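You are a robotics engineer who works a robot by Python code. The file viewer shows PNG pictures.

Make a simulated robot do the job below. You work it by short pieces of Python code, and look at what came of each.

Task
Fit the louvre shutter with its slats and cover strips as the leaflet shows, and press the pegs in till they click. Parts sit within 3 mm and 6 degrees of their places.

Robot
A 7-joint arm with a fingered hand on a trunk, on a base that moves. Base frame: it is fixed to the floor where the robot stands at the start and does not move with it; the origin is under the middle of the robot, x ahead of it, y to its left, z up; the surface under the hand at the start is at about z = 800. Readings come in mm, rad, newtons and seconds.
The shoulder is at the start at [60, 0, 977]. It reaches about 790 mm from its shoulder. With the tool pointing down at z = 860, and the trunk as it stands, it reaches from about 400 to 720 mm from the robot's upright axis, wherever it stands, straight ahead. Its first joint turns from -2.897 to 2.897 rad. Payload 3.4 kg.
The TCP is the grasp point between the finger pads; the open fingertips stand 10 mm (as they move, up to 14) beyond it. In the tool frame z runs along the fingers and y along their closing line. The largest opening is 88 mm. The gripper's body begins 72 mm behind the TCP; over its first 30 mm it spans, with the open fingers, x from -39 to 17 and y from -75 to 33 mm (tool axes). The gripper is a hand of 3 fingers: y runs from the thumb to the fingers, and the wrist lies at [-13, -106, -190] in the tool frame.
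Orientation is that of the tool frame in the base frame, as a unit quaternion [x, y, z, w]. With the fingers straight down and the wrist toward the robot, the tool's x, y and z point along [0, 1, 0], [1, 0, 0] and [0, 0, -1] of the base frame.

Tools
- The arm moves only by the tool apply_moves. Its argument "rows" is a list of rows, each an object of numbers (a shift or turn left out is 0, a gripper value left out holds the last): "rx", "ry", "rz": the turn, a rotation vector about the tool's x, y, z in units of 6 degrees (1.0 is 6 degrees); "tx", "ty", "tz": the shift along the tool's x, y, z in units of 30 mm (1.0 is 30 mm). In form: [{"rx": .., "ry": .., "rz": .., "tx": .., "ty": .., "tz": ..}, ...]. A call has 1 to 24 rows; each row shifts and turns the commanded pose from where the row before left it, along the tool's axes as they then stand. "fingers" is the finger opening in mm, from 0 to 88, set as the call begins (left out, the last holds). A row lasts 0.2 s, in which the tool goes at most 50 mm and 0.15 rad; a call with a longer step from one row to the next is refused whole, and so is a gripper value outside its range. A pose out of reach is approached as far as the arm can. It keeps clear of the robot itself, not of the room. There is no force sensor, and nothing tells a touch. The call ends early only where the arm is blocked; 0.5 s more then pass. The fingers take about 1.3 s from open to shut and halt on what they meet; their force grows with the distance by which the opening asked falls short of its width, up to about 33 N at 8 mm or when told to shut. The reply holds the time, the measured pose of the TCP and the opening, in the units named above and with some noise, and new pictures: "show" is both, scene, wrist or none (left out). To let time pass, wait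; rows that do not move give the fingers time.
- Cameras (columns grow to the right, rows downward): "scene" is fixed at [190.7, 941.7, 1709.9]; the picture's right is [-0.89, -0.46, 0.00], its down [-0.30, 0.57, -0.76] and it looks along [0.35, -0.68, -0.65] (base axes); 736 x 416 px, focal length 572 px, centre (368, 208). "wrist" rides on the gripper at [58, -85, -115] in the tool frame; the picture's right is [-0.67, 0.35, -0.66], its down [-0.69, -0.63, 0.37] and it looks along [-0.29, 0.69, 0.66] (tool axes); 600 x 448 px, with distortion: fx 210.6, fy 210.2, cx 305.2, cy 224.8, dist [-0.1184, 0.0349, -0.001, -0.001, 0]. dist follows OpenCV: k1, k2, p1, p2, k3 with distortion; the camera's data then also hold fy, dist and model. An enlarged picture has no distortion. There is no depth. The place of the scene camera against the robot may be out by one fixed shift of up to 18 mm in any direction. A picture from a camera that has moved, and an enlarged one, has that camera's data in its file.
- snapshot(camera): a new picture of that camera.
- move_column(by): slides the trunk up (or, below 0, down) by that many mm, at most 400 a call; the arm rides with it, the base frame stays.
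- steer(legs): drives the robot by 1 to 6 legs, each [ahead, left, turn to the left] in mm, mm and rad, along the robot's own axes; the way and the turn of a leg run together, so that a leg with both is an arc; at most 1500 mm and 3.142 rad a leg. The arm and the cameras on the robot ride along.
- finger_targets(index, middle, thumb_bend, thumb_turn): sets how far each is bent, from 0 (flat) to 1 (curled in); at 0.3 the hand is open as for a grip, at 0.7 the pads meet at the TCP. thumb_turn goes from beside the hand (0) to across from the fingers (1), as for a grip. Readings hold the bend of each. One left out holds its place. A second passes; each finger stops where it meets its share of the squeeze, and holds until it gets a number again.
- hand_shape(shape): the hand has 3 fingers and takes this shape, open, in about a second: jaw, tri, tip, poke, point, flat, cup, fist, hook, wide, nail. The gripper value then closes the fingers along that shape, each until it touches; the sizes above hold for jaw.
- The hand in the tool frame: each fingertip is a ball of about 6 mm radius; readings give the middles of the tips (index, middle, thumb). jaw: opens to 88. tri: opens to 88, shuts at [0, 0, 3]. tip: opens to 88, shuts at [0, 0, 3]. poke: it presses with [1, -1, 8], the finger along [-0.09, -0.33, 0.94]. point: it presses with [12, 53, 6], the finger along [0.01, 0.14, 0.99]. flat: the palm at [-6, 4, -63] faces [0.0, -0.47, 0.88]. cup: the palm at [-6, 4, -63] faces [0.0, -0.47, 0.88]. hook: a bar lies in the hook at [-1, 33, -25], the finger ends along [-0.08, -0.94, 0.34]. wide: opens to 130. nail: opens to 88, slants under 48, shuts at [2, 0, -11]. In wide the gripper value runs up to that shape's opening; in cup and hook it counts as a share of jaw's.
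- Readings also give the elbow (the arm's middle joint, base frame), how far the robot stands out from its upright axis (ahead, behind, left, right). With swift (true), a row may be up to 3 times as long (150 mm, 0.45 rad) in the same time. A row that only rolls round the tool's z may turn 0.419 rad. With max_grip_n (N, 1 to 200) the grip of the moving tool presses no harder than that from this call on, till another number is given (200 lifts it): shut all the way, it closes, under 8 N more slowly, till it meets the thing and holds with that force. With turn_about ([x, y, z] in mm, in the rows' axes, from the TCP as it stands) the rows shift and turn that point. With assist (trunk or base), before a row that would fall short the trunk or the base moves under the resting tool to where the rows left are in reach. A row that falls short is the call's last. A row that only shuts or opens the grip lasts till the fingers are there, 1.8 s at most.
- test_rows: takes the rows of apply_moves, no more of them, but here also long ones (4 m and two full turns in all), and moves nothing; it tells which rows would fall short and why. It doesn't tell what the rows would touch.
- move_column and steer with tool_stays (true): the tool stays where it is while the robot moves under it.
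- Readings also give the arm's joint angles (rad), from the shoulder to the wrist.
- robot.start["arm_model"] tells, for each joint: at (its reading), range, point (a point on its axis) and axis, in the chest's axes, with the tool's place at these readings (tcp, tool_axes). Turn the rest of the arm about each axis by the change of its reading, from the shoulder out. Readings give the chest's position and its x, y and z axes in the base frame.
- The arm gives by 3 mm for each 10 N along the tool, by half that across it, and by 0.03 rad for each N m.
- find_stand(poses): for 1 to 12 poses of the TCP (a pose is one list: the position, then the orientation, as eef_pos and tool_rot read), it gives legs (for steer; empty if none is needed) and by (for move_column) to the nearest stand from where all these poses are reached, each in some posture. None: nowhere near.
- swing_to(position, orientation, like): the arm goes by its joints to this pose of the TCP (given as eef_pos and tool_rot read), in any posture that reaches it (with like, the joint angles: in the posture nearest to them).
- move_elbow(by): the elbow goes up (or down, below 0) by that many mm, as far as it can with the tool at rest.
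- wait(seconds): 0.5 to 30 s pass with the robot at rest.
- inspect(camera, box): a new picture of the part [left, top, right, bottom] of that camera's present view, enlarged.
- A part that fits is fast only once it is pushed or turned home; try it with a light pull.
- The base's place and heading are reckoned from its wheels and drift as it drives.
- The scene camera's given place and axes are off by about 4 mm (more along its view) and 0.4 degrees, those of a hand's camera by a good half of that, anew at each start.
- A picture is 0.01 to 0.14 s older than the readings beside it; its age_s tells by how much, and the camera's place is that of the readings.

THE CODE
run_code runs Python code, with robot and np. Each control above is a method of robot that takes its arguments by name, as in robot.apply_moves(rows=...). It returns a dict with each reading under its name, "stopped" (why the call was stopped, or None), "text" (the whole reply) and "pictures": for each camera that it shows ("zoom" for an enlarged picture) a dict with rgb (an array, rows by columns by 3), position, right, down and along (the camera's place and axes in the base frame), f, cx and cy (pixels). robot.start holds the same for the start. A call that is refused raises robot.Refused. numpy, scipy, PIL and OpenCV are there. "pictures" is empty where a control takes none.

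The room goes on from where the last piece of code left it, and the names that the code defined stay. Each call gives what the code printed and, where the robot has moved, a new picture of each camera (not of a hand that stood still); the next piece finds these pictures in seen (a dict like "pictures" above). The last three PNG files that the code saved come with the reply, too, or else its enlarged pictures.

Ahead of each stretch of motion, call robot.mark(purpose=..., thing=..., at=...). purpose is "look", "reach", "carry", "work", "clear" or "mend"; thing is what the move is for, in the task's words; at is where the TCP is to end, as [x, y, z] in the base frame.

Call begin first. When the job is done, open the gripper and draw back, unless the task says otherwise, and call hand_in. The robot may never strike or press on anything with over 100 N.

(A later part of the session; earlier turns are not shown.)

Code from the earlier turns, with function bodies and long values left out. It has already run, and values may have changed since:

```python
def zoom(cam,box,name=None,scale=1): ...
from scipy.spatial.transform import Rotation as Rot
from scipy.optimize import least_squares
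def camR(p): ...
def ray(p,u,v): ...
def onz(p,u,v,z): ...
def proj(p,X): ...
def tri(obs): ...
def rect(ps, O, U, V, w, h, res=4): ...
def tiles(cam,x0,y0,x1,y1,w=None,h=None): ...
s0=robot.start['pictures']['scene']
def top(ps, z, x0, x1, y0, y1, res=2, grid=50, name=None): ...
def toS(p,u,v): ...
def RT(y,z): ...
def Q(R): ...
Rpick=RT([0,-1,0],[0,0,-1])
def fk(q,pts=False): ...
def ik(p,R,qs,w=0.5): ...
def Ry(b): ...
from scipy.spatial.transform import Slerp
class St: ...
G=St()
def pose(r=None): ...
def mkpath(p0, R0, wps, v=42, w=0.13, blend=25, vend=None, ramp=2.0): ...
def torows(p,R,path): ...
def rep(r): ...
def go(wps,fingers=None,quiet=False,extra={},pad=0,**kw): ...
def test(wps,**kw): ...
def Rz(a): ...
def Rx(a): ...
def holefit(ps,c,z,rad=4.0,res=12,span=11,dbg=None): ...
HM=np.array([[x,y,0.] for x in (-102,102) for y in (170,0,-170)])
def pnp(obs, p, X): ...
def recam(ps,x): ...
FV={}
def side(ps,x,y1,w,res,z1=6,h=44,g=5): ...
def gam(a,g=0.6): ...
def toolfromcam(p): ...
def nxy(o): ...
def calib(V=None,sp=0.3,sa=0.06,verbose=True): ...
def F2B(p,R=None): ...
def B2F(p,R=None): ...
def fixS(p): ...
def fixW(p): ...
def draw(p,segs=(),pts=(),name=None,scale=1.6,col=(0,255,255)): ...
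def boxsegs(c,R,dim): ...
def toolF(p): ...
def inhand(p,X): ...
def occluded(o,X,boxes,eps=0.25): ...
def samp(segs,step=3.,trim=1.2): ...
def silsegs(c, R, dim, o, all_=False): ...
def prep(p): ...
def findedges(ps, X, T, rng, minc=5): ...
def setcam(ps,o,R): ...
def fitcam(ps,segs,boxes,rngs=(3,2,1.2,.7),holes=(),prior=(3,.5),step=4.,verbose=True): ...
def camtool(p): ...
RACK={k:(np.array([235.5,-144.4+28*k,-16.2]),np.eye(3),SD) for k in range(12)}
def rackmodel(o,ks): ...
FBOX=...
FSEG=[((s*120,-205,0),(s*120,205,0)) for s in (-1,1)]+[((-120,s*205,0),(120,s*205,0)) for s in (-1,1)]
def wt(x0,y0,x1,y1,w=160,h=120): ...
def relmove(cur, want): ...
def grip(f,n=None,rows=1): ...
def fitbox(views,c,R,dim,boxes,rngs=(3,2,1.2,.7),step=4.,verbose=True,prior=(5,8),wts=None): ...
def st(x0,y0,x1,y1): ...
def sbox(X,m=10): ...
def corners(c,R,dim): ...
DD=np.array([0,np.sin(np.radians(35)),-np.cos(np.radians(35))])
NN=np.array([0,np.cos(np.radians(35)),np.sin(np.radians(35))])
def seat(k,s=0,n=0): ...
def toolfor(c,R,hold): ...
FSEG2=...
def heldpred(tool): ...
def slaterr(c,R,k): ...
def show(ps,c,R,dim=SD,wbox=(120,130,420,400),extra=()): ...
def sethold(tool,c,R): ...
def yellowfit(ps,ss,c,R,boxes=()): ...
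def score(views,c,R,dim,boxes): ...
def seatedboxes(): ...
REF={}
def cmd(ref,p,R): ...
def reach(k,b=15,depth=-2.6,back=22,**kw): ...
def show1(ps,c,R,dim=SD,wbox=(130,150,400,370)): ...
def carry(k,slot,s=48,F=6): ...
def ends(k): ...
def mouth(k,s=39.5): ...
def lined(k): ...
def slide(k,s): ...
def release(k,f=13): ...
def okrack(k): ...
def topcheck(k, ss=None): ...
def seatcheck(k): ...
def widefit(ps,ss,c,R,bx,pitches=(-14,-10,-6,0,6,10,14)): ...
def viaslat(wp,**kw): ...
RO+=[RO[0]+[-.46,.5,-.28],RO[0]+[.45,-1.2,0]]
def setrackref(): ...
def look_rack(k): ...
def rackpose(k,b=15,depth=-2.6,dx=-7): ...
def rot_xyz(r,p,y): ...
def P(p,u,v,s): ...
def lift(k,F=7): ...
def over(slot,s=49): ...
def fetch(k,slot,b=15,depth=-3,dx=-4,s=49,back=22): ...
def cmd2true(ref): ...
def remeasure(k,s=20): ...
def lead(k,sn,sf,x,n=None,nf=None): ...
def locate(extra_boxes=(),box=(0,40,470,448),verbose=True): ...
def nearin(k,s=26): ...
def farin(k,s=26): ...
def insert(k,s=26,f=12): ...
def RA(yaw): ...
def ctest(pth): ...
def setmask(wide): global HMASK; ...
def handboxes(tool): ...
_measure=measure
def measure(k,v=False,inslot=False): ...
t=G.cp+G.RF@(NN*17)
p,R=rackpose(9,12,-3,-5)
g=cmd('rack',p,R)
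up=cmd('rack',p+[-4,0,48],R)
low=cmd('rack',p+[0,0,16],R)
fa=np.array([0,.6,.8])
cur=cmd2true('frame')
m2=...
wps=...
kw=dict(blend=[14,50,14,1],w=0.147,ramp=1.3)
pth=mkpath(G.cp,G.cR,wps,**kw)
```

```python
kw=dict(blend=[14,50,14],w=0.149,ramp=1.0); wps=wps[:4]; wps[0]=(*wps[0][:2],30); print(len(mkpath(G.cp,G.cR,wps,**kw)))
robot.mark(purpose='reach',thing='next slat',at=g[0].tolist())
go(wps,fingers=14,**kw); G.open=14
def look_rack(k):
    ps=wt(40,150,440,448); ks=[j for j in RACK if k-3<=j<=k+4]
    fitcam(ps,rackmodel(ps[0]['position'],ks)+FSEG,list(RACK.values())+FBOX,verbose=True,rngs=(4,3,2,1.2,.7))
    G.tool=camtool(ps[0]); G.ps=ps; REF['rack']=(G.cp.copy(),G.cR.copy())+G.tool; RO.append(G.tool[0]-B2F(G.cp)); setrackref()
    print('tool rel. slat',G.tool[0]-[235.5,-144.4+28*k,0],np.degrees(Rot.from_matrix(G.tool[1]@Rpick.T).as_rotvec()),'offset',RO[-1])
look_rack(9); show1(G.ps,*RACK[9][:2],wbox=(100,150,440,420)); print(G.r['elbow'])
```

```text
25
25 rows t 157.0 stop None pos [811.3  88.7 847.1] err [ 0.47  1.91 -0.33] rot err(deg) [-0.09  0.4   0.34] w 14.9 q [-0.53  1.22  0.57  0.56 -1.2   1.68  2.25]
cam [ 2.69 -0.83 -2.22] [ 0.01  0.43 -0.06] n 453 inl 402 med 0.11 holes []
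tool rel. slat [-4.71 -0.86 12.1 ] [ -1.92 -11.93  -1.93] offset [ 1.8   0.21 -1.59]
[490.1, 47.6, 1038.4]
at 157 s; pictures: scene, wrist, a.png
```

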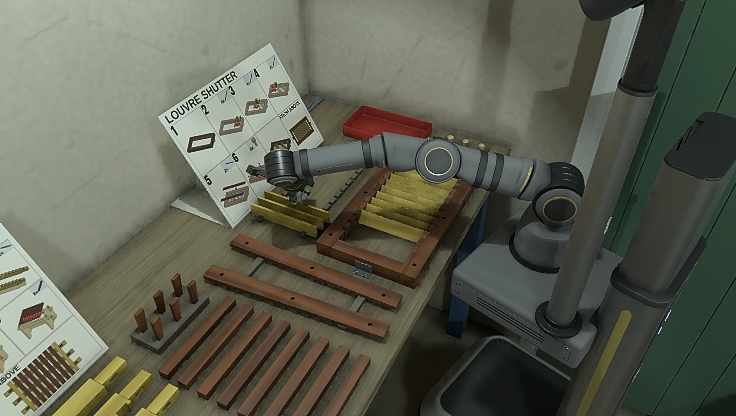

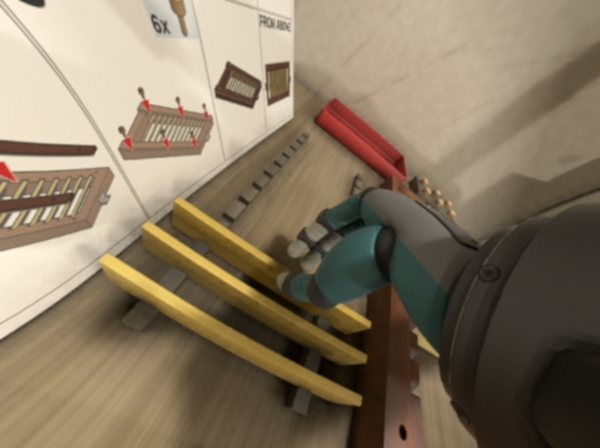

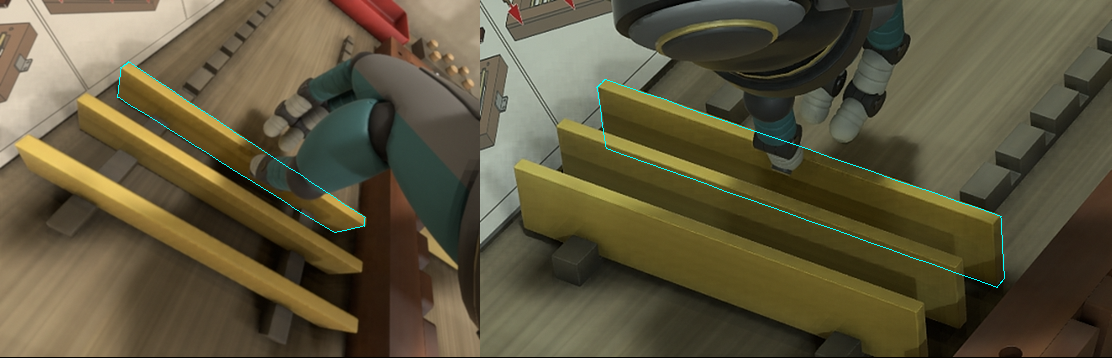

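```python
def measure(k,v=False,inslot=False):
    G.socc=handboxes(cmd2true('frame')) if G.wide else handboxes(cmd2true('frame'))[1:]; _measure(k,v,inslot); G.socc=None
def nearin(k,s=26):
    viaslat([(lead(k,37.5,45,1.2,-.3,0),5)],pad=1); measure(k)
    e=ends(k)
    if not(G.sc>.7 and abs(e[0,1]+.9)<2.2): return False
    viaslat([(lead(k,33,43,1.5,-.5,0),2.5),(lead(k,s+.7,40,1.5,-.2,0),4),(lead(k,s,39.5,-.3,.1),2.5)],pad=1); measure(k,inslot=True)
    if G.sc<.7: remeasure(k,33)
    e=ends(k); return G.sc>.7 and e[0,2]<s+3.5 and -1.6<e[0,1]<1.0 and abs(e[1,1])<4 and e[1,0]<1.5 and e[1,2]<47
def down_and_lift(k,p):
    t=relmove(G.tool,(p,G.tool[1])); robot.mark(purpose='reach',thing='slat',at=t[0].tolist()); go([(*t,8)],ramp=1,quiet=True); look_rack(k)
    e=p-G.tool[0]
    if abs(e[1])>1.6 or abs(e[2])>1.5: print('off',e); return False
    G.socc=handboxes((G.tool[0]+[0,0,58],G.tool[1]))[1:]; ok=lift(k); G.socc=None
    return ok
if down_and_lift(9,p):
    over(11)
    if G.sc>.75: ok=insert(11,25)
    else: show1(G.ps,G.c,G.R)
else: show1(G.ps,G.c,G.R)
```

```text
cam [ 1.77 -0.39 -1.97] [ 0.04  0.23 -0.19] n 441 inl 395 med 0.09 holes []
tool rel. slat [-5.66 -1.51 -2.27] [ -1.94 -12.04  -1.92] offset [ 1.14 -0.6  -0.87]
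t 160.1 stop None pos [809.3  87.5 832.4] err [-1.23  0.54  0.07] rot err(deg) [-0.09  0.4   0.34] w 0.9 q [-0.52  1.22  0.56  0.61 -1.19  1.66  2.29]
tips [[5.2, 5.2, 4.4], [-8.8, 6.9, 4.1], [0.1, -8.2, 2.2]] [0.69, 0.69, 0.69, 1.0]
lifted score 0.91 hold [ 2.07 -1.28 14.63] [ 4.58 -2.83 -0.35]
settling [-0.51  0.86 -0.1 ] [ 2.24 -0.22  3.11] lowest 25.802830752743787
score 0.91 holes 4 slot 11 x 1.21 n -0.33 s 51.06 roll,pitch,yaw [-0.75  1.23 -2.05] lead ends (x,n,s): [array([-90.06,   2.73,  53.  ]), array([91.79, -3.8 , 49.12])]
hold [ 2.75 -1.1  14.55] [ 4.   -1.63 -1.96]
score 0.89 holes 3 slot 11 x 0.12 n -0.26 s 40.65 roll,pitch,yaw [ 0.44 -1.95  0.78] lead ends (x,n,s): [array([-90.28,  -1.35,  37.57]), array([91.6 ,  1.09, 43.76])]
hold [ 2.6  -1.09 14.53] [ 4.41 -1.56 -1.42]
score 0.92 holes 3 slot 11 x -0.94 n -0.21 s 32.27 roll,pitch,yaw [ 0.53 -4.38 -0.19] lead ends (x,n,s): [array([-90.45,   0.28,  25.36]), array([91.02, -0.4 , 39.27])]
hold [ 2.33 -1.21 14.32] [ 5.02 -1.17 -1.65]
score 0.84 holes 3 slot 11 x 0.09 n 0.50 s 24.70 roll,pitch,yaw [-0.46 -0.83  0.19] lead ends (x,n,s): [array([-90.66,   0.06,  23.38]), array([91.32,  0.68, 26.02])]
hold [ 2.36 -1.34 14.26] [ 4.49 -1.52 -1.33]
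t 169.6 stop None pos [576.9 106.9 849.8] err [1.47 0.53 1.43] rot err(deg) [-0.1   0.04 -0.32] w 10.9 q [ 0.52  0.17  1.33  2.24 -0.54  0.81  2.6 ]
tips [[5.0, 12.3, 2.1], [-10.5, 11.6, 3.5], [-1.0, -12.5, 2.7]] [0.65, 0.65, 0.65, 1.0]
at 170 s; pictures: scene, wrist, a.png
```

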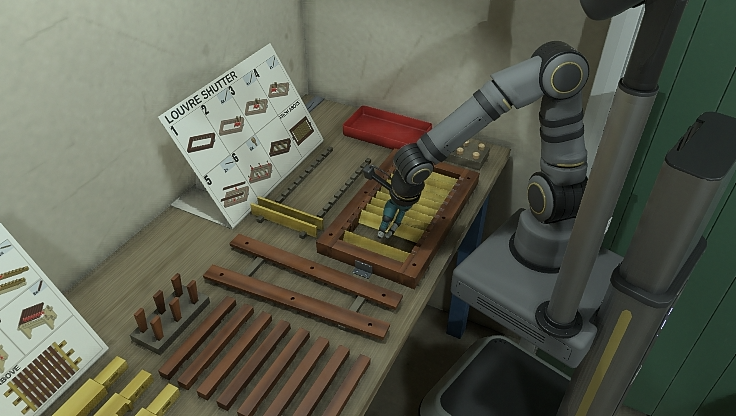

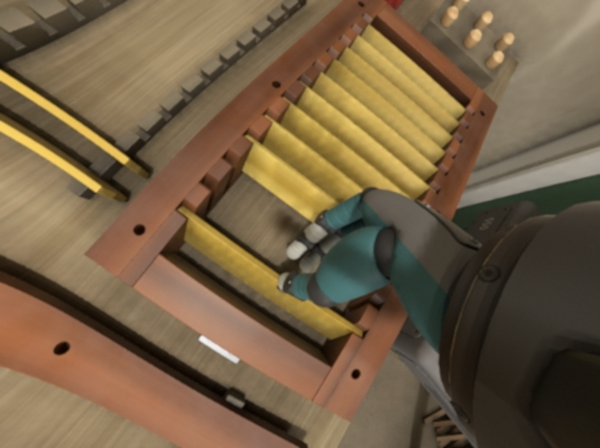

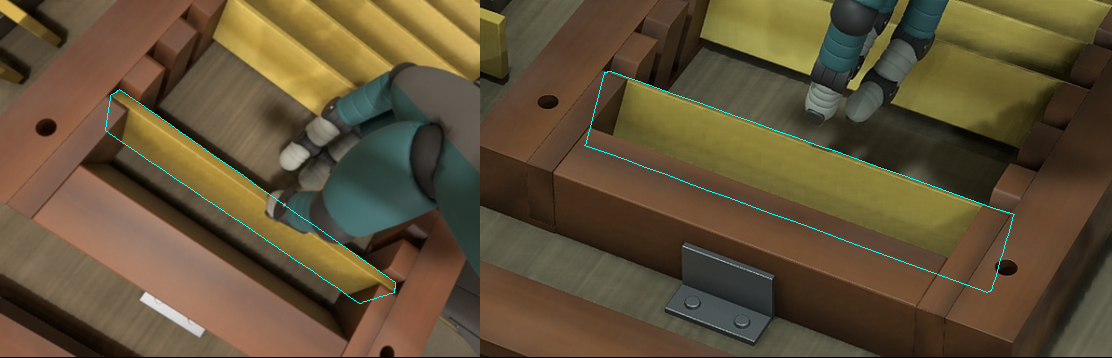

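```python
def fetch(k,slot,b=15,depth=-3,dx=-4,s=49,back=12):
    setrackref(); reach(k,b,depth,dx=dx,back=back)
    p,R=rackpose(k,b,depth,dx); e=p-G.tool[0]; G.sc=0
    if abs(e[1])>1.3 or abs(e[2])>1.2:
        if abs(e).max()>4: print('off too far'); return False
        t=relmove(G.tool,(G.tool[0]+e*.7,G.tool[1])); go([t],v=3,ramp=1,quiet=True); look_rack(k)
    G.socc=handboxes((G.tool[0]+[0,0,58],G.tool[1]))[1:]; ok=lift(k); G.socc=None
    if not ok: show1(G.ps,G.c,G.R); return False
    over(slot,s); show1(G.ps,G.c,G.R); return G.sc>.75
if fetch(10,10,b=17,depth=-3.1,dx=-7): ok=insert(10,25)
```

```text
11 rows t 172.3 stop None pos [811.7 115.2 831.1] err [ 2.79  0.34 -0.3 ] rot err(deg) [-0.03  0.   -0.2 ] w 11.6 q [-0.56  1.23  0.61  0.62 -1.26  1.64  2.41]
cam [ 2.93 -0.75 -0.22] [ 0.13  0.62 -0.25] n 311 inl 281 med 0.08 holes []
tool rel. slat [-4.96 -1.86 -1.83] [ -1.72 -16.95  -2.69] offset [ 3.54 -0.86  0.53]
cam [ 2.83 -1.61 -0.01] [ 0.36  0.61 -0.33] n 313 inl 285 med 0.08 holes []
tool rel. slat [-7.6  -0.39 -2.47] [ -1.61 -16.94  -2.72] offset [ 2.33 -0.2   0.77]
t 174.7 stop None pos [808.  117.7 832.2] err [0.51 2.02 1.69] rot err(deg) [ 0.09  0.   -0.18] w 3.8 q [-0.55  1.22  0.61  0.66 -1.26  1.64  2.43]
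tips [[5.1, 6.3, 2.8], [-9.2, 8.3, 2.9], [-0.1, -7.2, 2.0]] [0.7, 0.69, 0.69, 1.0]
lifted score 0.76 hold [ 4.82 -0.   14.9 ] [4.21 4.75 0.55]
settling [ 1.58  1.06 -0.42] [ 2.15 -2.91  3.02] lowest 21.974399750059618
score 0.87 holes 4 slot 10 x -2.07 n -0.53 s 49.43 roll,pitch,yaw [-1.17 -0.13  0.09] lead ends (x,n,s): [array([-93.03,  -1.  ,  49.23]), array([88.97, -0.72, 49.64])]
hold [ 3.76  0.04 13.74] [3.28 4.46 0.73]
score 0.93 holes 4 slot 10 x 0.77 n 0.50 s 40.78 roll,pitch,yaw [ 0.1  -2.24  0.1 ] lead ends (x,n,s): [array([-89.53,   0.36,  37.24]), array([92.33,  0.69, 44.34])]
hold [ 3.73  0.   13.68] [3.28 4.43 0.73]
score 0.88 holes 4 slot 10 x -1.23 n 0.20 s 32.50 roll,pitch,yaw [-0.9  -4.45 -0.13] lead ends (x,n,s): [array([-90.72,   0.1 ,  25.5 ]), array([90.73, -0.2 , 39.61])]
hold [ 3.79 -0.31 14.34] [2.09 4.73 0.68]
score 0.90 holes 3 slot 10 x -0.43 n 0.75 s 26.03 roll,pitch,yaw [-1.22 -0.96  0.29] lead ends (x,n,s): [array([-91.15,  -0.06,  24.52]), array([90.82,  0.88, 27.56])]
hold [ 3.78 -0.1  14.35] [1.13 4.16 0.9 ]
t 184.4 stop None pos [573.2  81.4 849.7] err [0.68 1.48 1.17] rot err(deg) [-0.25 -0.2  -0.09] w 10.7 q [ 0.55 -0.14  1.21  2.36 -0.12  0.63  2.29]
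tips [[5.8, 12.6, 2.9], [-10.1, 12.6, 3.5], [1.0, -12.4, 2.9]] [0.64, 0.64, 0.66, 1.0]
at 184 s; pictures: scene, wrist, a.png
```

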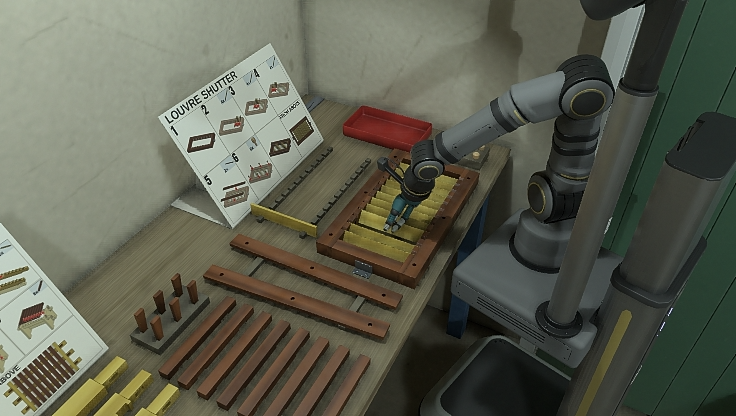

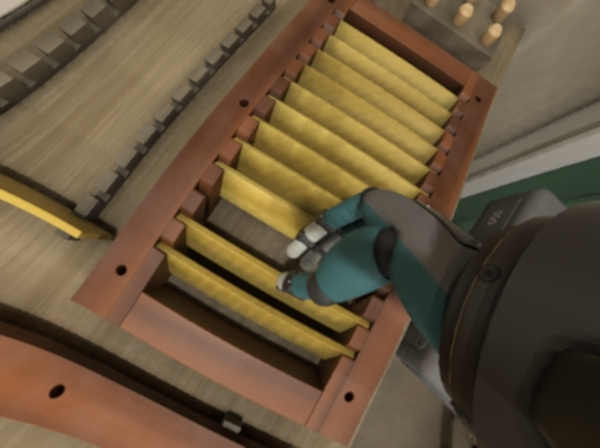

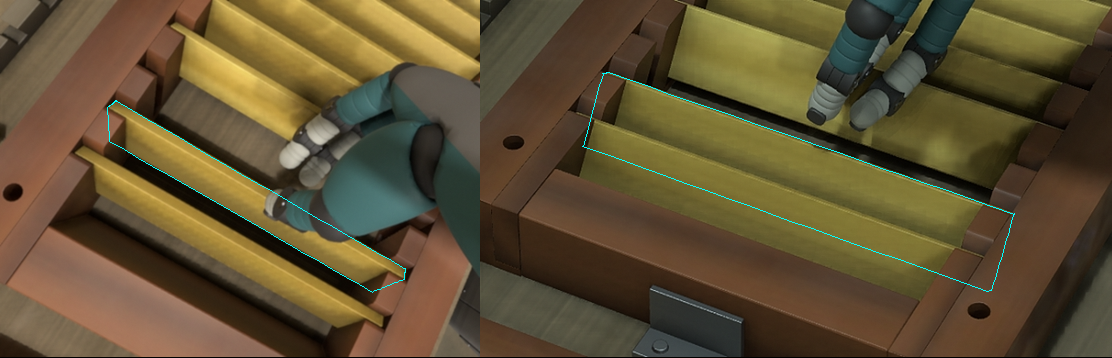

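```python
RO[:]=RO[-2:]*2+[RO[-3]]
if fetch(11,9,b=19,depth=-3.3,dx=-8): ok=insert(9,26.3)
```

```text
11 rows t 187.2 stop None pos [808.2 145.  831. ] err [1.27 1.28 0.88] rot err(deg) [-0.03  0.28  0.03] w 10.7 q [-0.65  1.3   0.61  0.49 -1.3   1.67  2.4 ]
cam [ 1.92 -0.6  -1.08] [ 0.1   0.57 -0.35] n 188 inl 173 med 0.07 holes []
tool rel. slat [-8.58 -0.06 -3.31] [ -2.16 -18.83  -1.73] offset [2.   0.1  0.33]
t 189.2 stop None pos [807.8 145.5 831.5] err [0.87 1.78 1.38] rot err(deg) [-0.03  0.28  0.03] w 1.0 q [-0.65  1.3   0.61  0.5  -1.3   1.67  2.41]
tips [[6.2, 6.6, 2.6], [-8.4, 6.0, 3.4], [-0.2, -6.9, 2.7]] [0.69, 0.69, 0.7, 1.0]
lifted score 0.93 hold [ 4.74  0.08 13.85] [2.76 3.74 0.98]
settling [ 0.79  0.86 -1.1 ] [0.52 0.05 1.21] lowest 27.306871528595707
score 0.97 holes 4 slot 9 x -1.35 n -0.66 s 49.39 roll,pitch,yaw [-0.28  0.44 -1.29] lead ends (x,n,s): [array([-92.45,   1.31,  50.08]), array([89.5 , -2.79, 48.7 ])]
hold [ 5.26 -0.17 13.02] [ 2.23  3.74 -0.01]
score 0.96 holes 4 slot 9 x 1.13 n -0.46 s 41.83 roll,pitch,yaw [-0.27 -2.38  0.11] lead ends (x,n,s): [array([-89.13,  -0.71,  38.06]), array([92.72, -0.36, 45.62])]
hold [ 5.26 -0.11 13.01] [ 2.05  3.79 -0.03]
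score 0.92 holes 4 slot 9 x -0.93 n 0.75 s 31.98 roll,pitch,yaw [-0.59 -4.12  0.14] lead ends (x,n,s): [array([-90.54,   0.33,  25.49]), array([90.99,  0.84, 38.56])]
hold [ 5.08 -0.14 12.95] [ 1.66  3.88 -0.02]
score 0.91 holes 3 slot 9 x -0.96 n 0.00 s 26.80 roll,pitch,yaw [ 0.98 -0.48 -0.  ] lead ends (x,n,s): [array([-91.83,   0.29,  26.04]), array([90.17,  0.26, 27.56])]
hold [ 5.11 -0.23 12.92] [ 2.54  3.75 -0.09]
t 198.7 stop None pos [571.3  54.4 849.2] err [-0.79  1.01  1.7 ] rot err(deg) [-0.3   0.05 -0.02] w 10.5 q [ 0.55 -0.2   1.1   2.41  0.02  0.6   2.05]
tips [[5.0, 10.5, 2.4], [-9.1, 10.5, 1.5], [-0.3, -11.7, 3.2]] [0.66, 0.67, 0.66, 1.0]
at 199 s; pictures: scene, wrist, a.png
```

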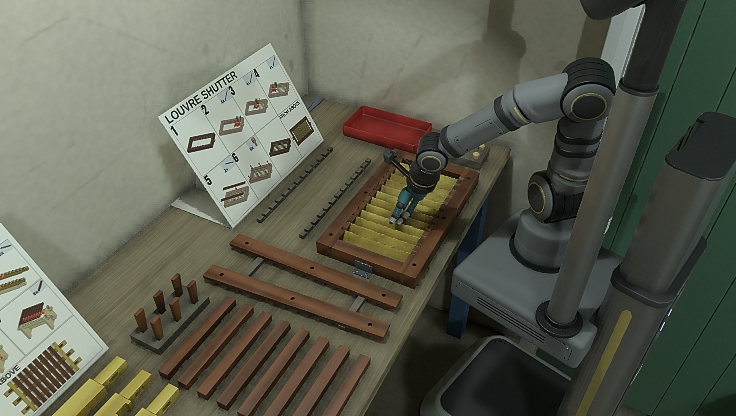

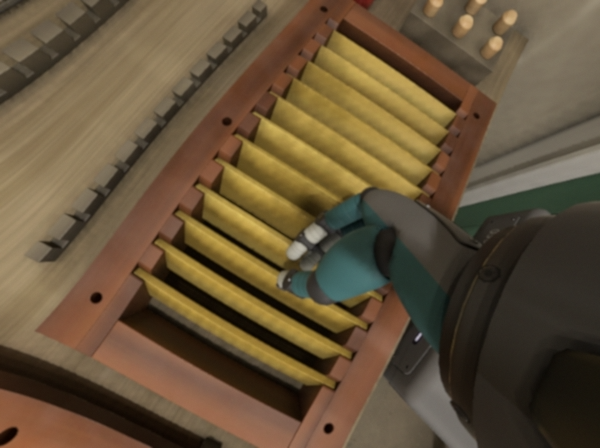

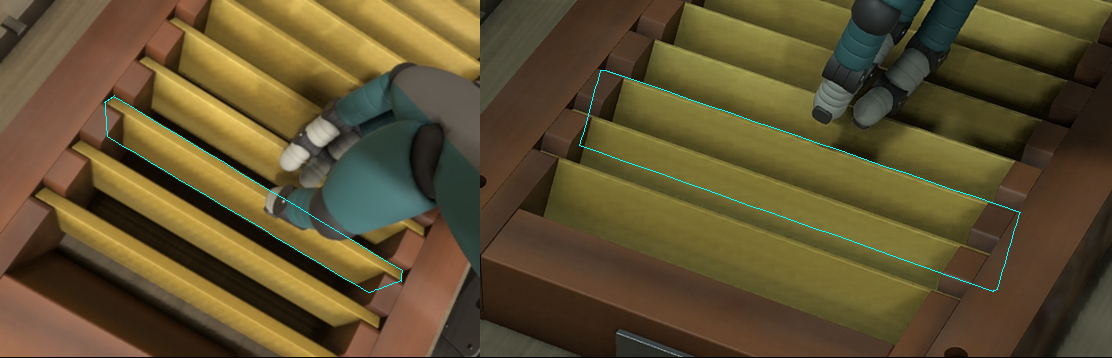

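```python
SS=st(195,222,415,345)
# strip holes: first guess from the scene view, triangulated with the first wrist view
STR={}
for nm,gs in (('s1',[(847,256),(680,254),(512,252)]),('s2',[(837,357),(670,343.5),(503,330)])):
    P_=[]
    for gx,gy in gs:
        uv=proj(s0,[gx,gy,835]); g=onz(fixS(s0),*uv,-14)
        a=holefit(SS,g,-14); 
        obs=[(a['p'],*a['uv'])]
        for V in (FV['W0'],FV['W1'],G.ps):
            b=holefit(V,a['X'],-14,span=12)
            if b and b['rms']<.2 and 3.5<b['r']<5: obs.append((b['p'],*b['uv']))
        X,res=tri(obs) if len(obs)>1 else (a['X'],[]); print(nm,X,np.array(res),a['r'],a['X']); P_.append(X)
    STR[nm]=np.array(P_)
top(SS,-14,-140,310,200,380,3,20,'a.png')
```

```text
s1 [263.44 268.22 -14.06] [0.02 0.02] 4.258969899855834 [263.42 268.26 -14.  ]
s1 [ 93.4  266.44 -13.97] [0.01 0.03 0.03] 4.257767775696289 [ 93.43 266.42 -14.  ]
s1 [-76.67 264.6  -13.88] [0.06 0.06] 4.265931910202447 [-76.69 264.53 -14.  ]
s2 [253.17 370.77 -14.13] [0.03 0.03] 4.269770369799806 [253.1  370.84 -14.  ]
s2 [ 83.53 357.47 -13.96] [0.05 0.05] 4.265438566466307 [ 83.5  357.47 -14.  ]
s2 [-86.02 344.17 -14.  ] [] 4.285342843401314 [-86.02 344.17 -14.  ]
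at 199 s; pictures: a.png
```

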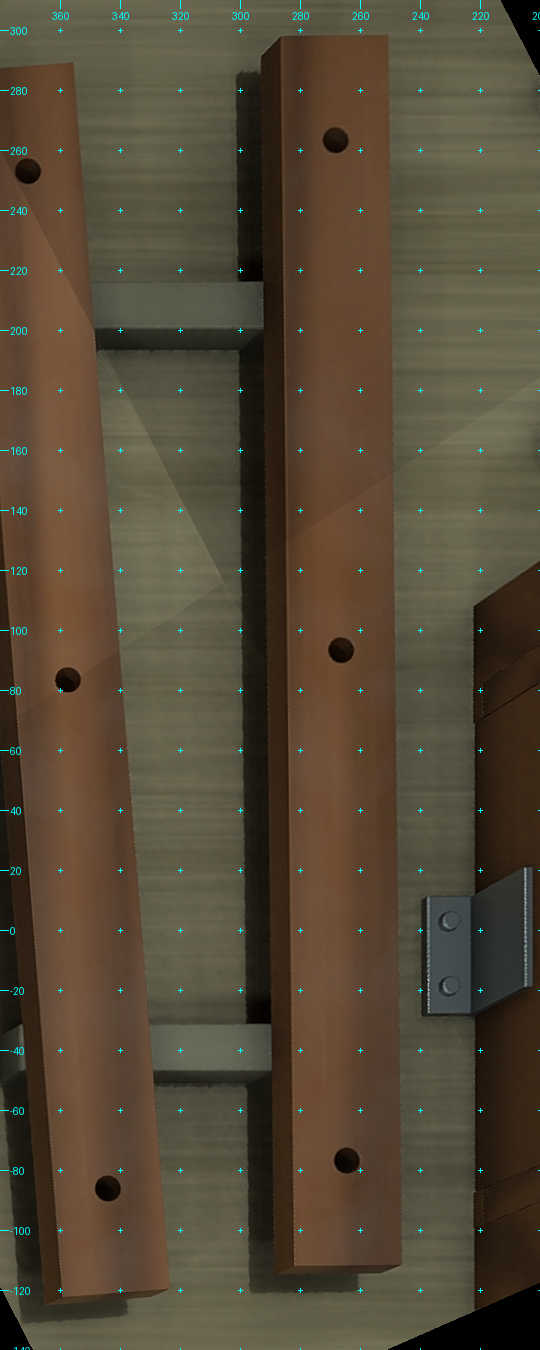

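```python
def chest(): return np.array(G.r['chest position']),np.array(G.r['chest axes']).T
print(G.r['chest axes'])
def ikF(p,R,qs,w=0.5):
    cp,cR=chest(); cR=np.array(G.r['chest axes']); pb,Rb=F2B(p,R)
    return ik(cR.T@(pb-cp),cR.T@Rb,np.array(qs),w)
q=np.array(G.r['joint angles']); cp_,_=chest(); Rc=np.array(G.r['chest axes'])
print('fk check',Rc@fk(q)[0]+cp_,Rc.T@fk(q)[0]+cp_,G.r['eef_pos'])
```

```text
[[0.9672, -0.2538, 0.0007], [0.2538, 0.9672, -0.0008], [-0.0005, 0.001, 1.0]]
fk check [484.02 231.06 848.37] [571.64  54.41 848.47] [571.3, 54.4, 849.2]
at 199 s; pictures: none, as the robot has not moved
```

```python
def ikF(p,R,qs,w=0.5):
    cp=np.array(G.r['chest position']); cR=np.array(G.r['chest axes']).T; pb,Rb=F2B(p,R)
    q,e=ik(cR.T@(pb-cp),cR.T@Rb,np.array(qs,float),w); return q,round(e,1),cR@fk(q,True)[2][3]+cp
for nm,p,R,qs in [('s1 B',[93.4,266.4,-12.5],RA(180.6),[-.8,1.2,.6,.6,-1.2,1.6,2.3]),('s1 B up',[93.4,250,50],RA(180.6),[-.8,1.2,.6,.6,-1.2,1.6,2.3]),
   ('s1 A',[93.4,266.4,-12.5],RA(0.6),[-.5,.7,.3,1.4,-.5,1,-1]),('s2 A',[83.5,357.5,-12.5],RA(4.5),[-.7,.8,.3,1.3,-.5,1,-1]),
   ('far',[102,0,11.5],RA(-90),[.2,0,.2,2.1,0,.5,0]),('near away',[-102,0,11.5],RA(90),[0,0,.3,2.1,-.2,1.6,-2.6]),('near away2',[-102,0,11.5],RA(90),[.3,0.2,.8,2.1,-.5,1.6,-2.4]),('near toward',[-102,0,11.5],RA(-90),[0,-.6,0,2.5,0,.5,0])]:
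    print(nm,*ikF(p,R,qs))
SP=st(425,120,500,180)
pg=[]
z=fixS(zoom('scene',[430,125,496,172])); draw(z,name='a.png',scale=1.3)
zw=fixW(zoom('wrist',[400,0,540,100])); draw(zw,name='b.png',scale=1.3)
```

```text
s1 B [-0.85  1.29  0.65  0.51 -1.05  1.94  2.41] 0.0 [ 452.09  121.72 1023.84]
s1 B up [-0.82  1.12  0.58  0.6  -0.95  1.99  2.36] 0.0 [ 449.26  107.69 1064.74]
s1 A [-0.1   0.89  0.82  1.44  0.    0.75 -1.22] 0.0 [ 467.75  -48.26 1124.16]
s2 A [-0.4   1.    0.74  1.16 -0.03  0.82 -1.12] 0.0 [ 477.18   17.72 1096.29]
far [-0.17  0.18  0.11  2.16 -0.22  0.16  0.23] 0.0 [ 331.33  -42.38 1227.18]
near away [ 0.08  0.24  0.47  2.12 -0.01  1.45 -2.98] 0.0 [ 340.8   -55.1  1223.42]
near away2 [ 0.48  0.33  0.91  2.12 -0.12  1.46 -2.86] 0.0 [ 345.32  -89.74 1217.01]
near toward [-0.91 -0.38 -0.53  2.55 -0.47  0.58  0.46] 68.8 [ 205.05  -95.74 1230.  ]
at 199 s; pictures: a.png, b.png
```

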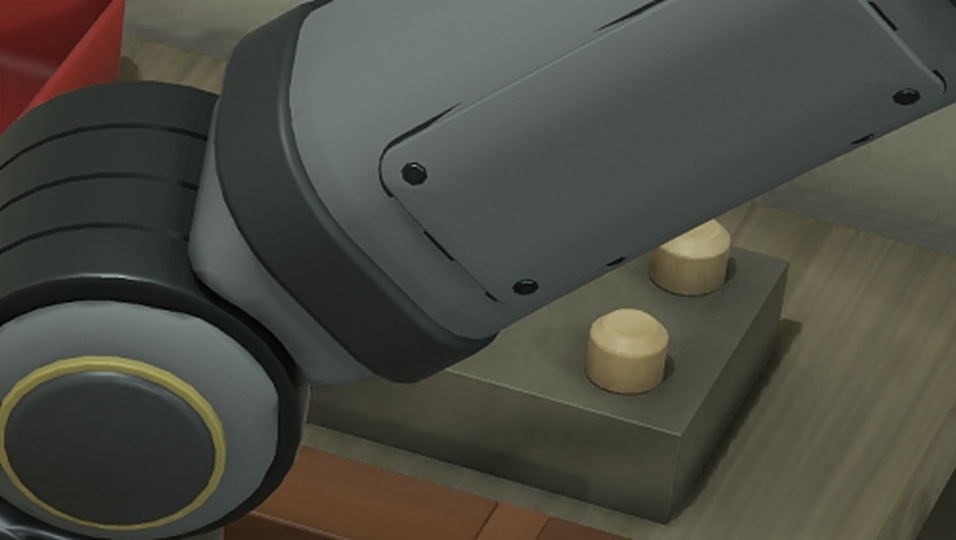

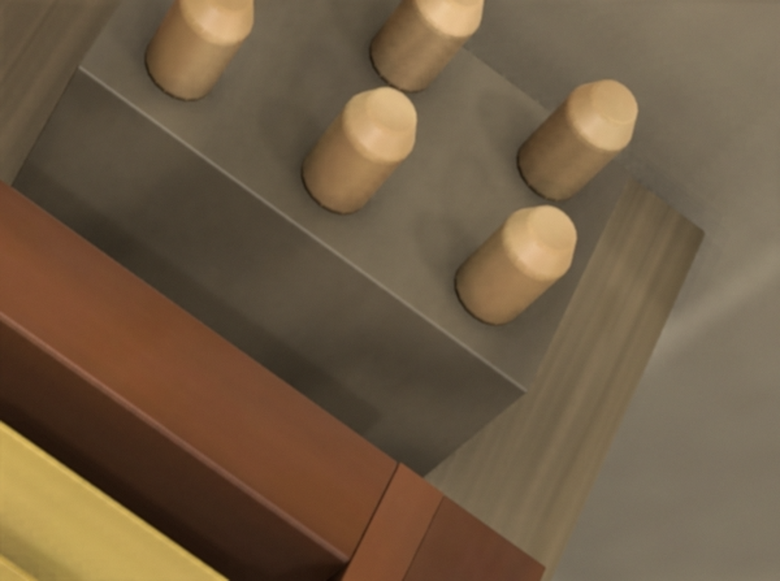

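```python
STD=(410,36,10)
def strip_from(P_):
    c=P_.mean(0)-[0,0,5]; c[2]=-19; d=P_[0]-P_[2]; return c,Rz(np.degrees(np.arctan2(d[1],d[0])))
ST1=strip_from(STR['s1']); ST2=strip_from(STR['s2'])
t=G.cp+G.RF@(-DD*10+[0,0,18]); robot.mark(purpose='clear',thing='last slat',at=t.tolist())
go([(t,G.cR,20)],ramp=1,quiet=True)
Rg=ST1[1]@RA(0); pg_=ST1[0]+[0,0,6.5]
h=F2B(pg_+[0,0,22],Rg)
wps=[F2B([50,150,80],Rx(12)@RA(-100)),F2B(pg_+[-4,-8,62],Rg),(*h,20)]
kw=dict(blend=[40,20],w=0.149,ramp=1.0); pth=mkpath(G.cp,G.cR,wps,**kw); print(len(pth)); ctest(pth)
robot.mark(purpose='reach',thing='cover strip',at=h[0].tolist())
go(wps,fingers=50,**kw); G.open=50; print(G.r['elbow'])
```

```text
25
every row is in reach
fingertips at the last pose, as now bent (base frame): [[670.0, 260.0, 841.0], [684.0, 261.0, 840.0], [675.0, 236.0, 841.0]]
25 rows t 206.1 stop None pos [674.7 247.8 843.5] err [-1.02  0.7   0.16] rot err(deg) [-0.03 -0.01 -0.2 ] w 49.4 q [ 0.06  1.04  1.16  1.43 -0.44  0.83 -0.93]
[479.7, -81.6, 1098.4]
at 206 s; pictures: scene, wrist
```

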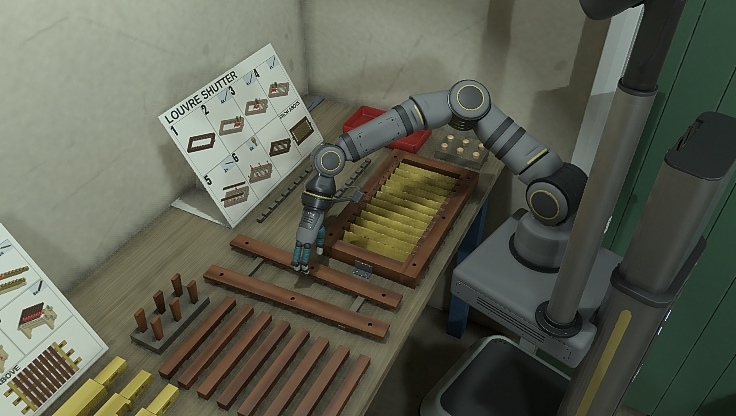

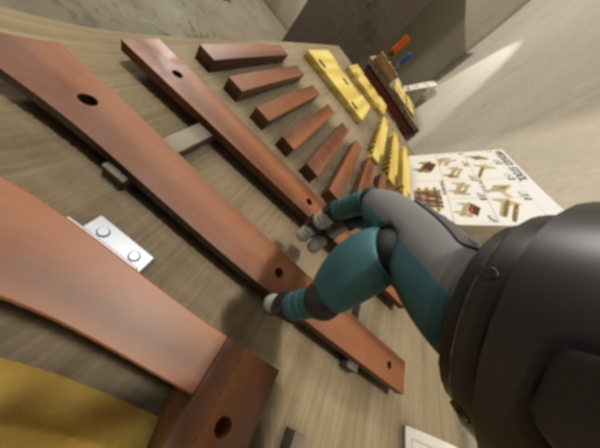

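```python
setmask(True)
def findholes(ps,H,tol=5,span=10):
    hs=[]
    for h in H:
        if ps[0]['rgb'].shape[1]==600 and inhand(ps[0],h+np.array([[3,0,0],[-3,0,0],[0,3,0],[0,-3,0.]])).any(): continue
        o=holefit(ps,h,h[2],span=span)
        if o and o['rms']<.17 and 3.7<o['r']<4.8 and np.linalg.norm(o['X']-h)<tol: hs.append((np.array(h),nxy(o)))
    return hs
def loc2(H,segs,bx,box=(0,20,470,448),verbose=True):
    ps=wt(*box); hs=findholes(ps,H)
    if hs:
        o0=np.array(ps[0]['position']);Rc=camR(ps[0])
        def f(x):
            R=Rot.from_rotvec(x[3:]).as_matrix()@Rc; out=[x[:3]/2*.1,x[3:]/np.radians(.3)*.1]
            for X,xy in hs: c=(X-o0-x[:3])@R; out.append((c[:2]/c[2]-xy)*c[2])
            return np.concatenate(out)
        x=least_squares(f,np.zeros(6),x_scale=[1,1,1,.005,.005,.005]).x; setcam(ps,o0+x[:3],Rot.from_rotvec(x[3:]).as_matrix()@Rc)
    fitcam(ps,segs,bx,rngs=(1.5,.7) if len(hs)>1 else (3,1.5,.7),holes=hs,verbose=verbose)
    G.ps=ps; G.tool=camtool(ps[0]); return ps,hs
def sholes(S): return [S[0]+S[1]@[x,0,5] for x in (170,0,-170)]
def topsegs(S):
    C=[S[0]+S[1]@[x,y,5] for x,y in ((205,17.8),(205,-17.8),(-205,-17.8),(-205,17.8))]; return [(C[i],C[(i+1)%4]) for i in range(4)]
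ps,hs=loc2(sholes(ST1)+sholes(ST2)+list(HM),FSEG+topsegs(ST1)+topsegs(ST2),FBOX); print(len(hs),G.tool[0]-pg_,np.degrees(Rot.from_matrix(G.tool[1]@Rg.T).as_rotvec()))
t=relmove(G.tool,(pg_,Rg)); robot.mark(purpose='reach',thing='cover strip',at=t[0].tolist()); go([(*t,10)],ramp=1.2,quiet=True)
ps,hs=loc2(sholes(ST1)+sholes(ST2)+list(HM),FSEG+topsegs(ST1)+topsegs(ST2),FBOX); print(len(hs),G.tool[0]-pg_,np.degrees(Rot.from_matrix(G.tool[1]@Rg.T).as_rotvec()))
tips=[(G.tool[0]+G.tool[1]@np.array(t),6) for t in G.r['fingertips']]
z=fixS(zoom('scene',[282,250,338,286])); draw(z,topsegs(ST1),tips,'a.png',1.1)
```

```text
cam [-0.13  0.25  0.19] [-0.08 -0.01 -0.01] n 387 inl 365 med 0.09 holes [-0.08  0.02  0.01  0.14 -0.06  0.09  0.07  0.06 -0.    0.06 -0.09  0.06]
6 [-1.69 -1.05 22.37] [-0.06  0.03 -0.24]
cam [-0.18  0.24  0.09] [-0.06 -0.02 -0.02] n 330 inl 316 med 0.08 holes [-0.05  0.05 -0.02  0.16 -0.14  0.03  0.09  0.06 -0.03 -0.01]
5 [0.61 0.69 0.74] [-0.1   0.    0.26]
at 207 s; pictures: scene, wrist, a.png
```

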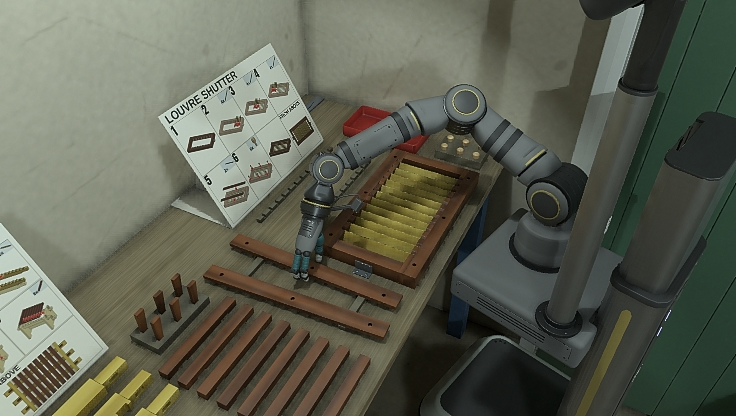

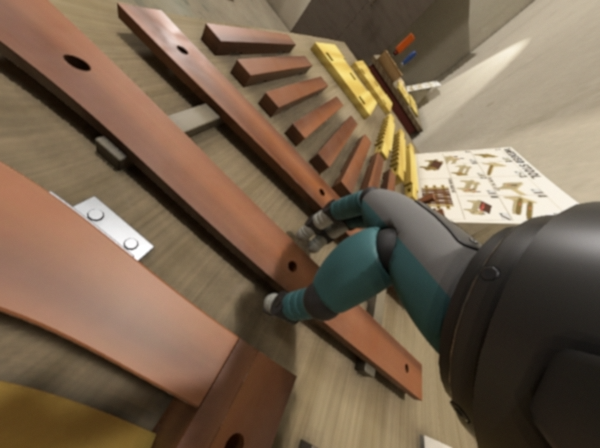

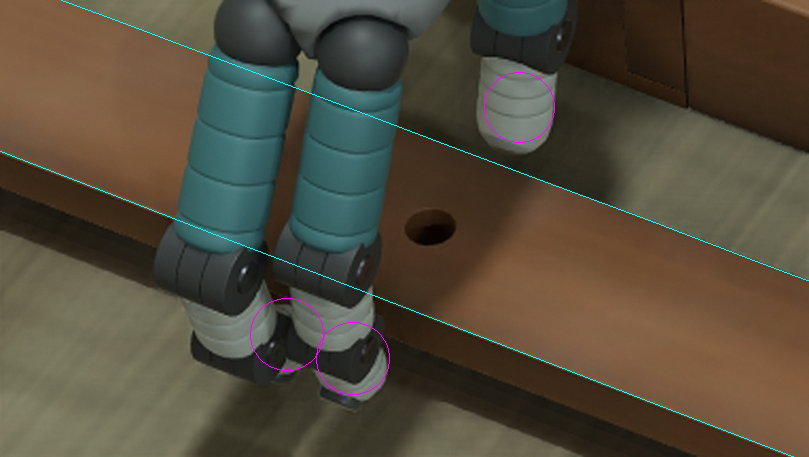

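```python
t=(G.cp+[-.3,-.4,-1.3],G.cR); go([t],v=3,ramp=1,quiet=True)
grip(0,8,rows=2); G.open=0
ps,hs=loc2(sholes(ST2)+list(HM),FSEG+topsegs(ST2),FBOX+[(ST1[0],ST1[1],STD)]); print(G.tool[0]-pg_)
REF['strip']=(G.cp.copy(),G.cR.copy())+G.tool
def fitstrip(c,R,ps,ss,rz=1,bx=(),verbose=True,zfix=None):
    # pose of a strip from its holes and outline in the wrist and scene views
    for it in range(2):
        obs=[]
        for V in (ps,ss):
            if V is None: continue
            for m,h in zip((170,0,-170),sholes((c,R))):
                if V is ss and G.socc is not None and occluded(np.array(V[0]['position']),h[None],G.socc[1:]).any(): continue
                f_=findholes(V,[h],tol=7,span=12)
                if f_: obs.append((V[0],np.array([m,0,5.]),f_[0][1]))
        def f(x):
            RR=Rot.from_rotvec(x[3:]).as_matrix()@R; out=[x[:3]/5*.1,x[3:]/np.radians([1,3,3] if abs(R[0,0])>.7 else [3,1,3])*.1]
            for p,X,xy in obs: q=(c+x[:3]+RR@X-p['position'])@camR(p); out.append((q[:2]/q[2]-xy)*q[2])
            return np.concatenate(out)
        s=least_squares(f,np.zeros(6),x_scale=[1,1,1,.005,.005,.005]); c=c+s.x[:3]; R=Rot.from_rotvec(s.x[3:]).as_matrix()@R
    if verbose: print('holes',[('w' if o[0]['rgb'].shape[1]==600 else 's',int(o[1][0])) for o in obs],'res',s.fun[6:])
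    return c,R,obs
G.socc=handboxes(G.tool); ss=st(215,225,410,320); c,R,obs=fitstrip(*ST1,ps,ss); print(c,np.degrees(Rot.from_matrix(R).as_rotvec()))
G.hold=(G.tool[1].T@(c-G.tool[0]),G.tool[1].T@R); print(G.hold[0])
t=G.cp+[0,0,40]; robot.mark(purpose='carry',thing='cover strip',at=t.tolist())
go([(G.cp+[0,0,8],G.cR,4),(t,G.cR,12)],blend=1,ramp=1.5,pad=1)
c,R=heldpred(cmd2true('strip'))
ps,hs=loc2(sholes(ST2)+list(HM),FSEG+topsegs(ST2),FBOX+[(c,R,(420,42,30))]); c,R=heldpred(G.tool); G.socc=handboxes(G.tool); ss=st(215,205,410,310)
c,R,obs=fitstrip(c,R,ps,ss); print(c,np.degrees(Rot.from_matrix(R).as_rotvec()),G.r['fingertips']); G.hold=(G.tool[1].T@(c-G.tool[0]),G.tool[1].T@R); print(G.hold[0])
show1(ps,c,R,STD,wbox=(20,20,460,420))
```

```text
t 209.4 stop None pos [676.7 250.9 820.1] err [-0.41  3.14  0.43] rot err(deg) [-0.09  0.02  0.13] w 30.4 q [ 0.04  1.08  1.13  1.42 -0.45  0.81 -0.95]
tips [[4.6, 20.2, 4.4], [-8.9, 20.5, 4.3], [-0.5, -23.8, 3.0]] [0.57, 0.57, 0.55, 1.0]
cam [-0.88  0.49  0.96] [-0.29 -0.13 -0.16] n 143 inl 125 med 0.05 holes [ 0.01  0.06 -0.05  0.01]
[ 0.38  0.54 -0.55]
holes [('w', 170), ('w', 0), ('w', -170), ('s', 170), ('s', 0), ('s', -170)] res [-0.43 -0.51  0.02  0.04  0.1   0.14  0.2  -0.56 -0.02 -0.34 -0.04 -0.03]
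[ 93.22 266.22 -18.37] [ 0.   -0.05  0.24]
[ 0.57 -0.69  5.33]
8 rows t 211.3 stop None pos [678.1 250.3 860.1] err [0.99 2.54 0.43] rot err(deg) [-0.09  0.02  0.13] w 29.7 q [ 0.05  1.02  1.17  1.4  -0.42  0.88 -0.93]
cam [-0.31  0.42  0.35] [-0.13 -0.04 -0.03] n 150 inl 129 med 0.07 holes [ 0.08  0.11 -0.01  0.03 -0.01  0.03]
holes [('w', 170), ('w', -170), ('s', 170), ('s', 0)] res [-0.1  -0.1  -0.01  0.02  0.08 -0.14 -0.1  -0.05]
[ 93.4  265.74  21.05] [ 0.22 -0.45  0.1 ] [[4.6, 20.2, 4.4], [-9.1, 20.3, 4.1], [-0.5, -23.8, 3.0]]
[ 0.12 -0.97  5.36]
at 211 s; pictures: scene, wrist, a.png
```

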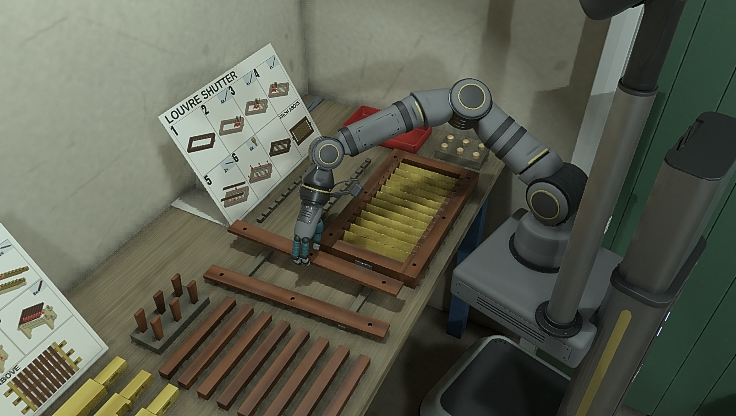

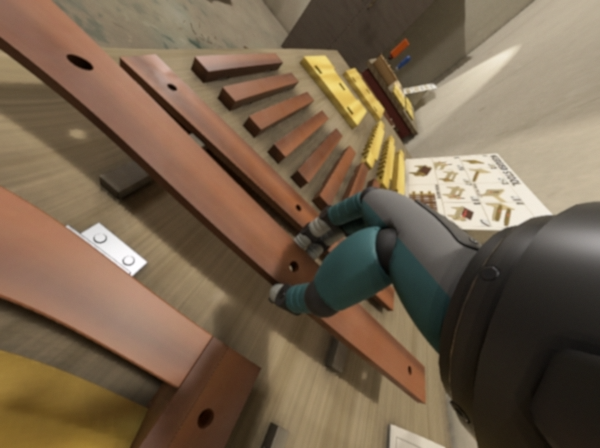

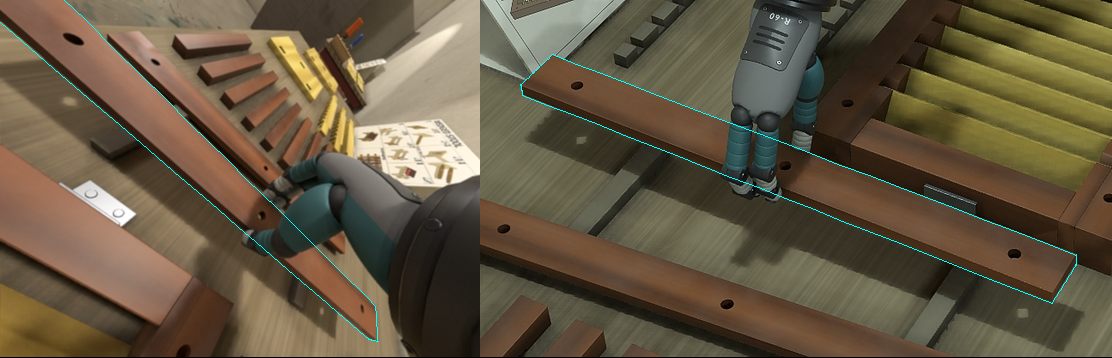

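```python
REF['strip']=(G.cp.copy(),G.cR.copy())+G.tool
def scmd(c,R): return cmd('strip',*toolfor(np.array(c,float),R,G.hold))
RT1=Rz(-90)
wps=[(*scmd([95,235,50],Rz(-8)),20),(*scmd([102,12,42],Rz(-88)),30),(*scmd([102,0,9.5],RT1),8)]
kw=dict(blend=[20,16],w=0.11,ramp=2); pth=mkpath(G.cp,G.cR,wps,**kw); print(len(pth)); ctest(pth)
robot.mark(purpose='carry',thing='cover strip',at=wps[-1][0].tolist())
go(wps,pad=1,**kw)
def measure_strip(xs,Rt,others=(),verbose=False):
    c,R=heldpred(cmd2true('strip'))
    H=[h for h in HM if abs(h[0]-xs)>1 and not others]+[h for S in others for h in sholes(S)]
    segs=FSEG2+[s for S in others for s in topsegs(S)]
    ps,hs=loc2(H,segs,FBOX[2:]+[(c,R,(418,44,16))]+[(S[0],S[1],STD) for S in others],verbose=verbose); c,R=heldpred(G.tool); G.socc=handboxes(G.tool)
    ss=st(*sbox(corners(c,R,STD),6))
    c,R,obs=fitstrip(c,R,ps,ss); G.socc=None
    # with the strip known from both cameras, refresh the hold
    G.c,G.R=c,R; G.hold=(G.tool[1].T@(c-G.tool[0]),G.tool[1].T@R); REF['strip']=(G.cp.copy(),G.cR.copy())+G.tool
    tg=sholes((np.array([xs,0,5.]),Rt)); print('hole errors',[h-t for h,t in zip(sholes((c,R)),tg)],'roll',np.degrees(Rot.from_matrix(Rt.T@R).as_rotvec())[0].round(2),'hold',G.hold[0])
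    G.ss=ss
measure_strip(102,RT1,verbose=True); show1(G.ps,G.c,G.R,STD,wbox=(20,20,460,420))
```

```text
21
every row is in reach
fingertips at the last pose, as now bent (base frame): [[706.0, -12.0, 843.0], [706.0, -26.0, 843.0], [662.0, -18.0, 845.0]]
22 rows t 215.7 stop None pos [685.1 -19.3 848.2] err [-0.69 -0.16  0.22] rot err(deg) [0.03 0.16 0.23] w 29.6 q [ 0.26  0.21  0.57  2.14 -0.53  0.2   0.48]
cam [ 0.   -0.01  0.02] [-0. -0. -0.] n 1 inl 1 med 0.0 holes []
holes [('w', 170), ('w', 0), ('w', -170), ('s', 0), ('s', -170)] res [-0.08  0.12  0.24  0.5  -0.29  0.12 -0.59 -0.12 -0.24 -0.  ]
hole errors [array([1.11, 2.36, 4.42]), array([0.48, 2.36, 4.85]), array([-0.16,  2.35,  5.27])] roll 0.19 hold [-0.26 -1.27  5.37]
at 216 s; pictures: scene, wrist, a.png
```

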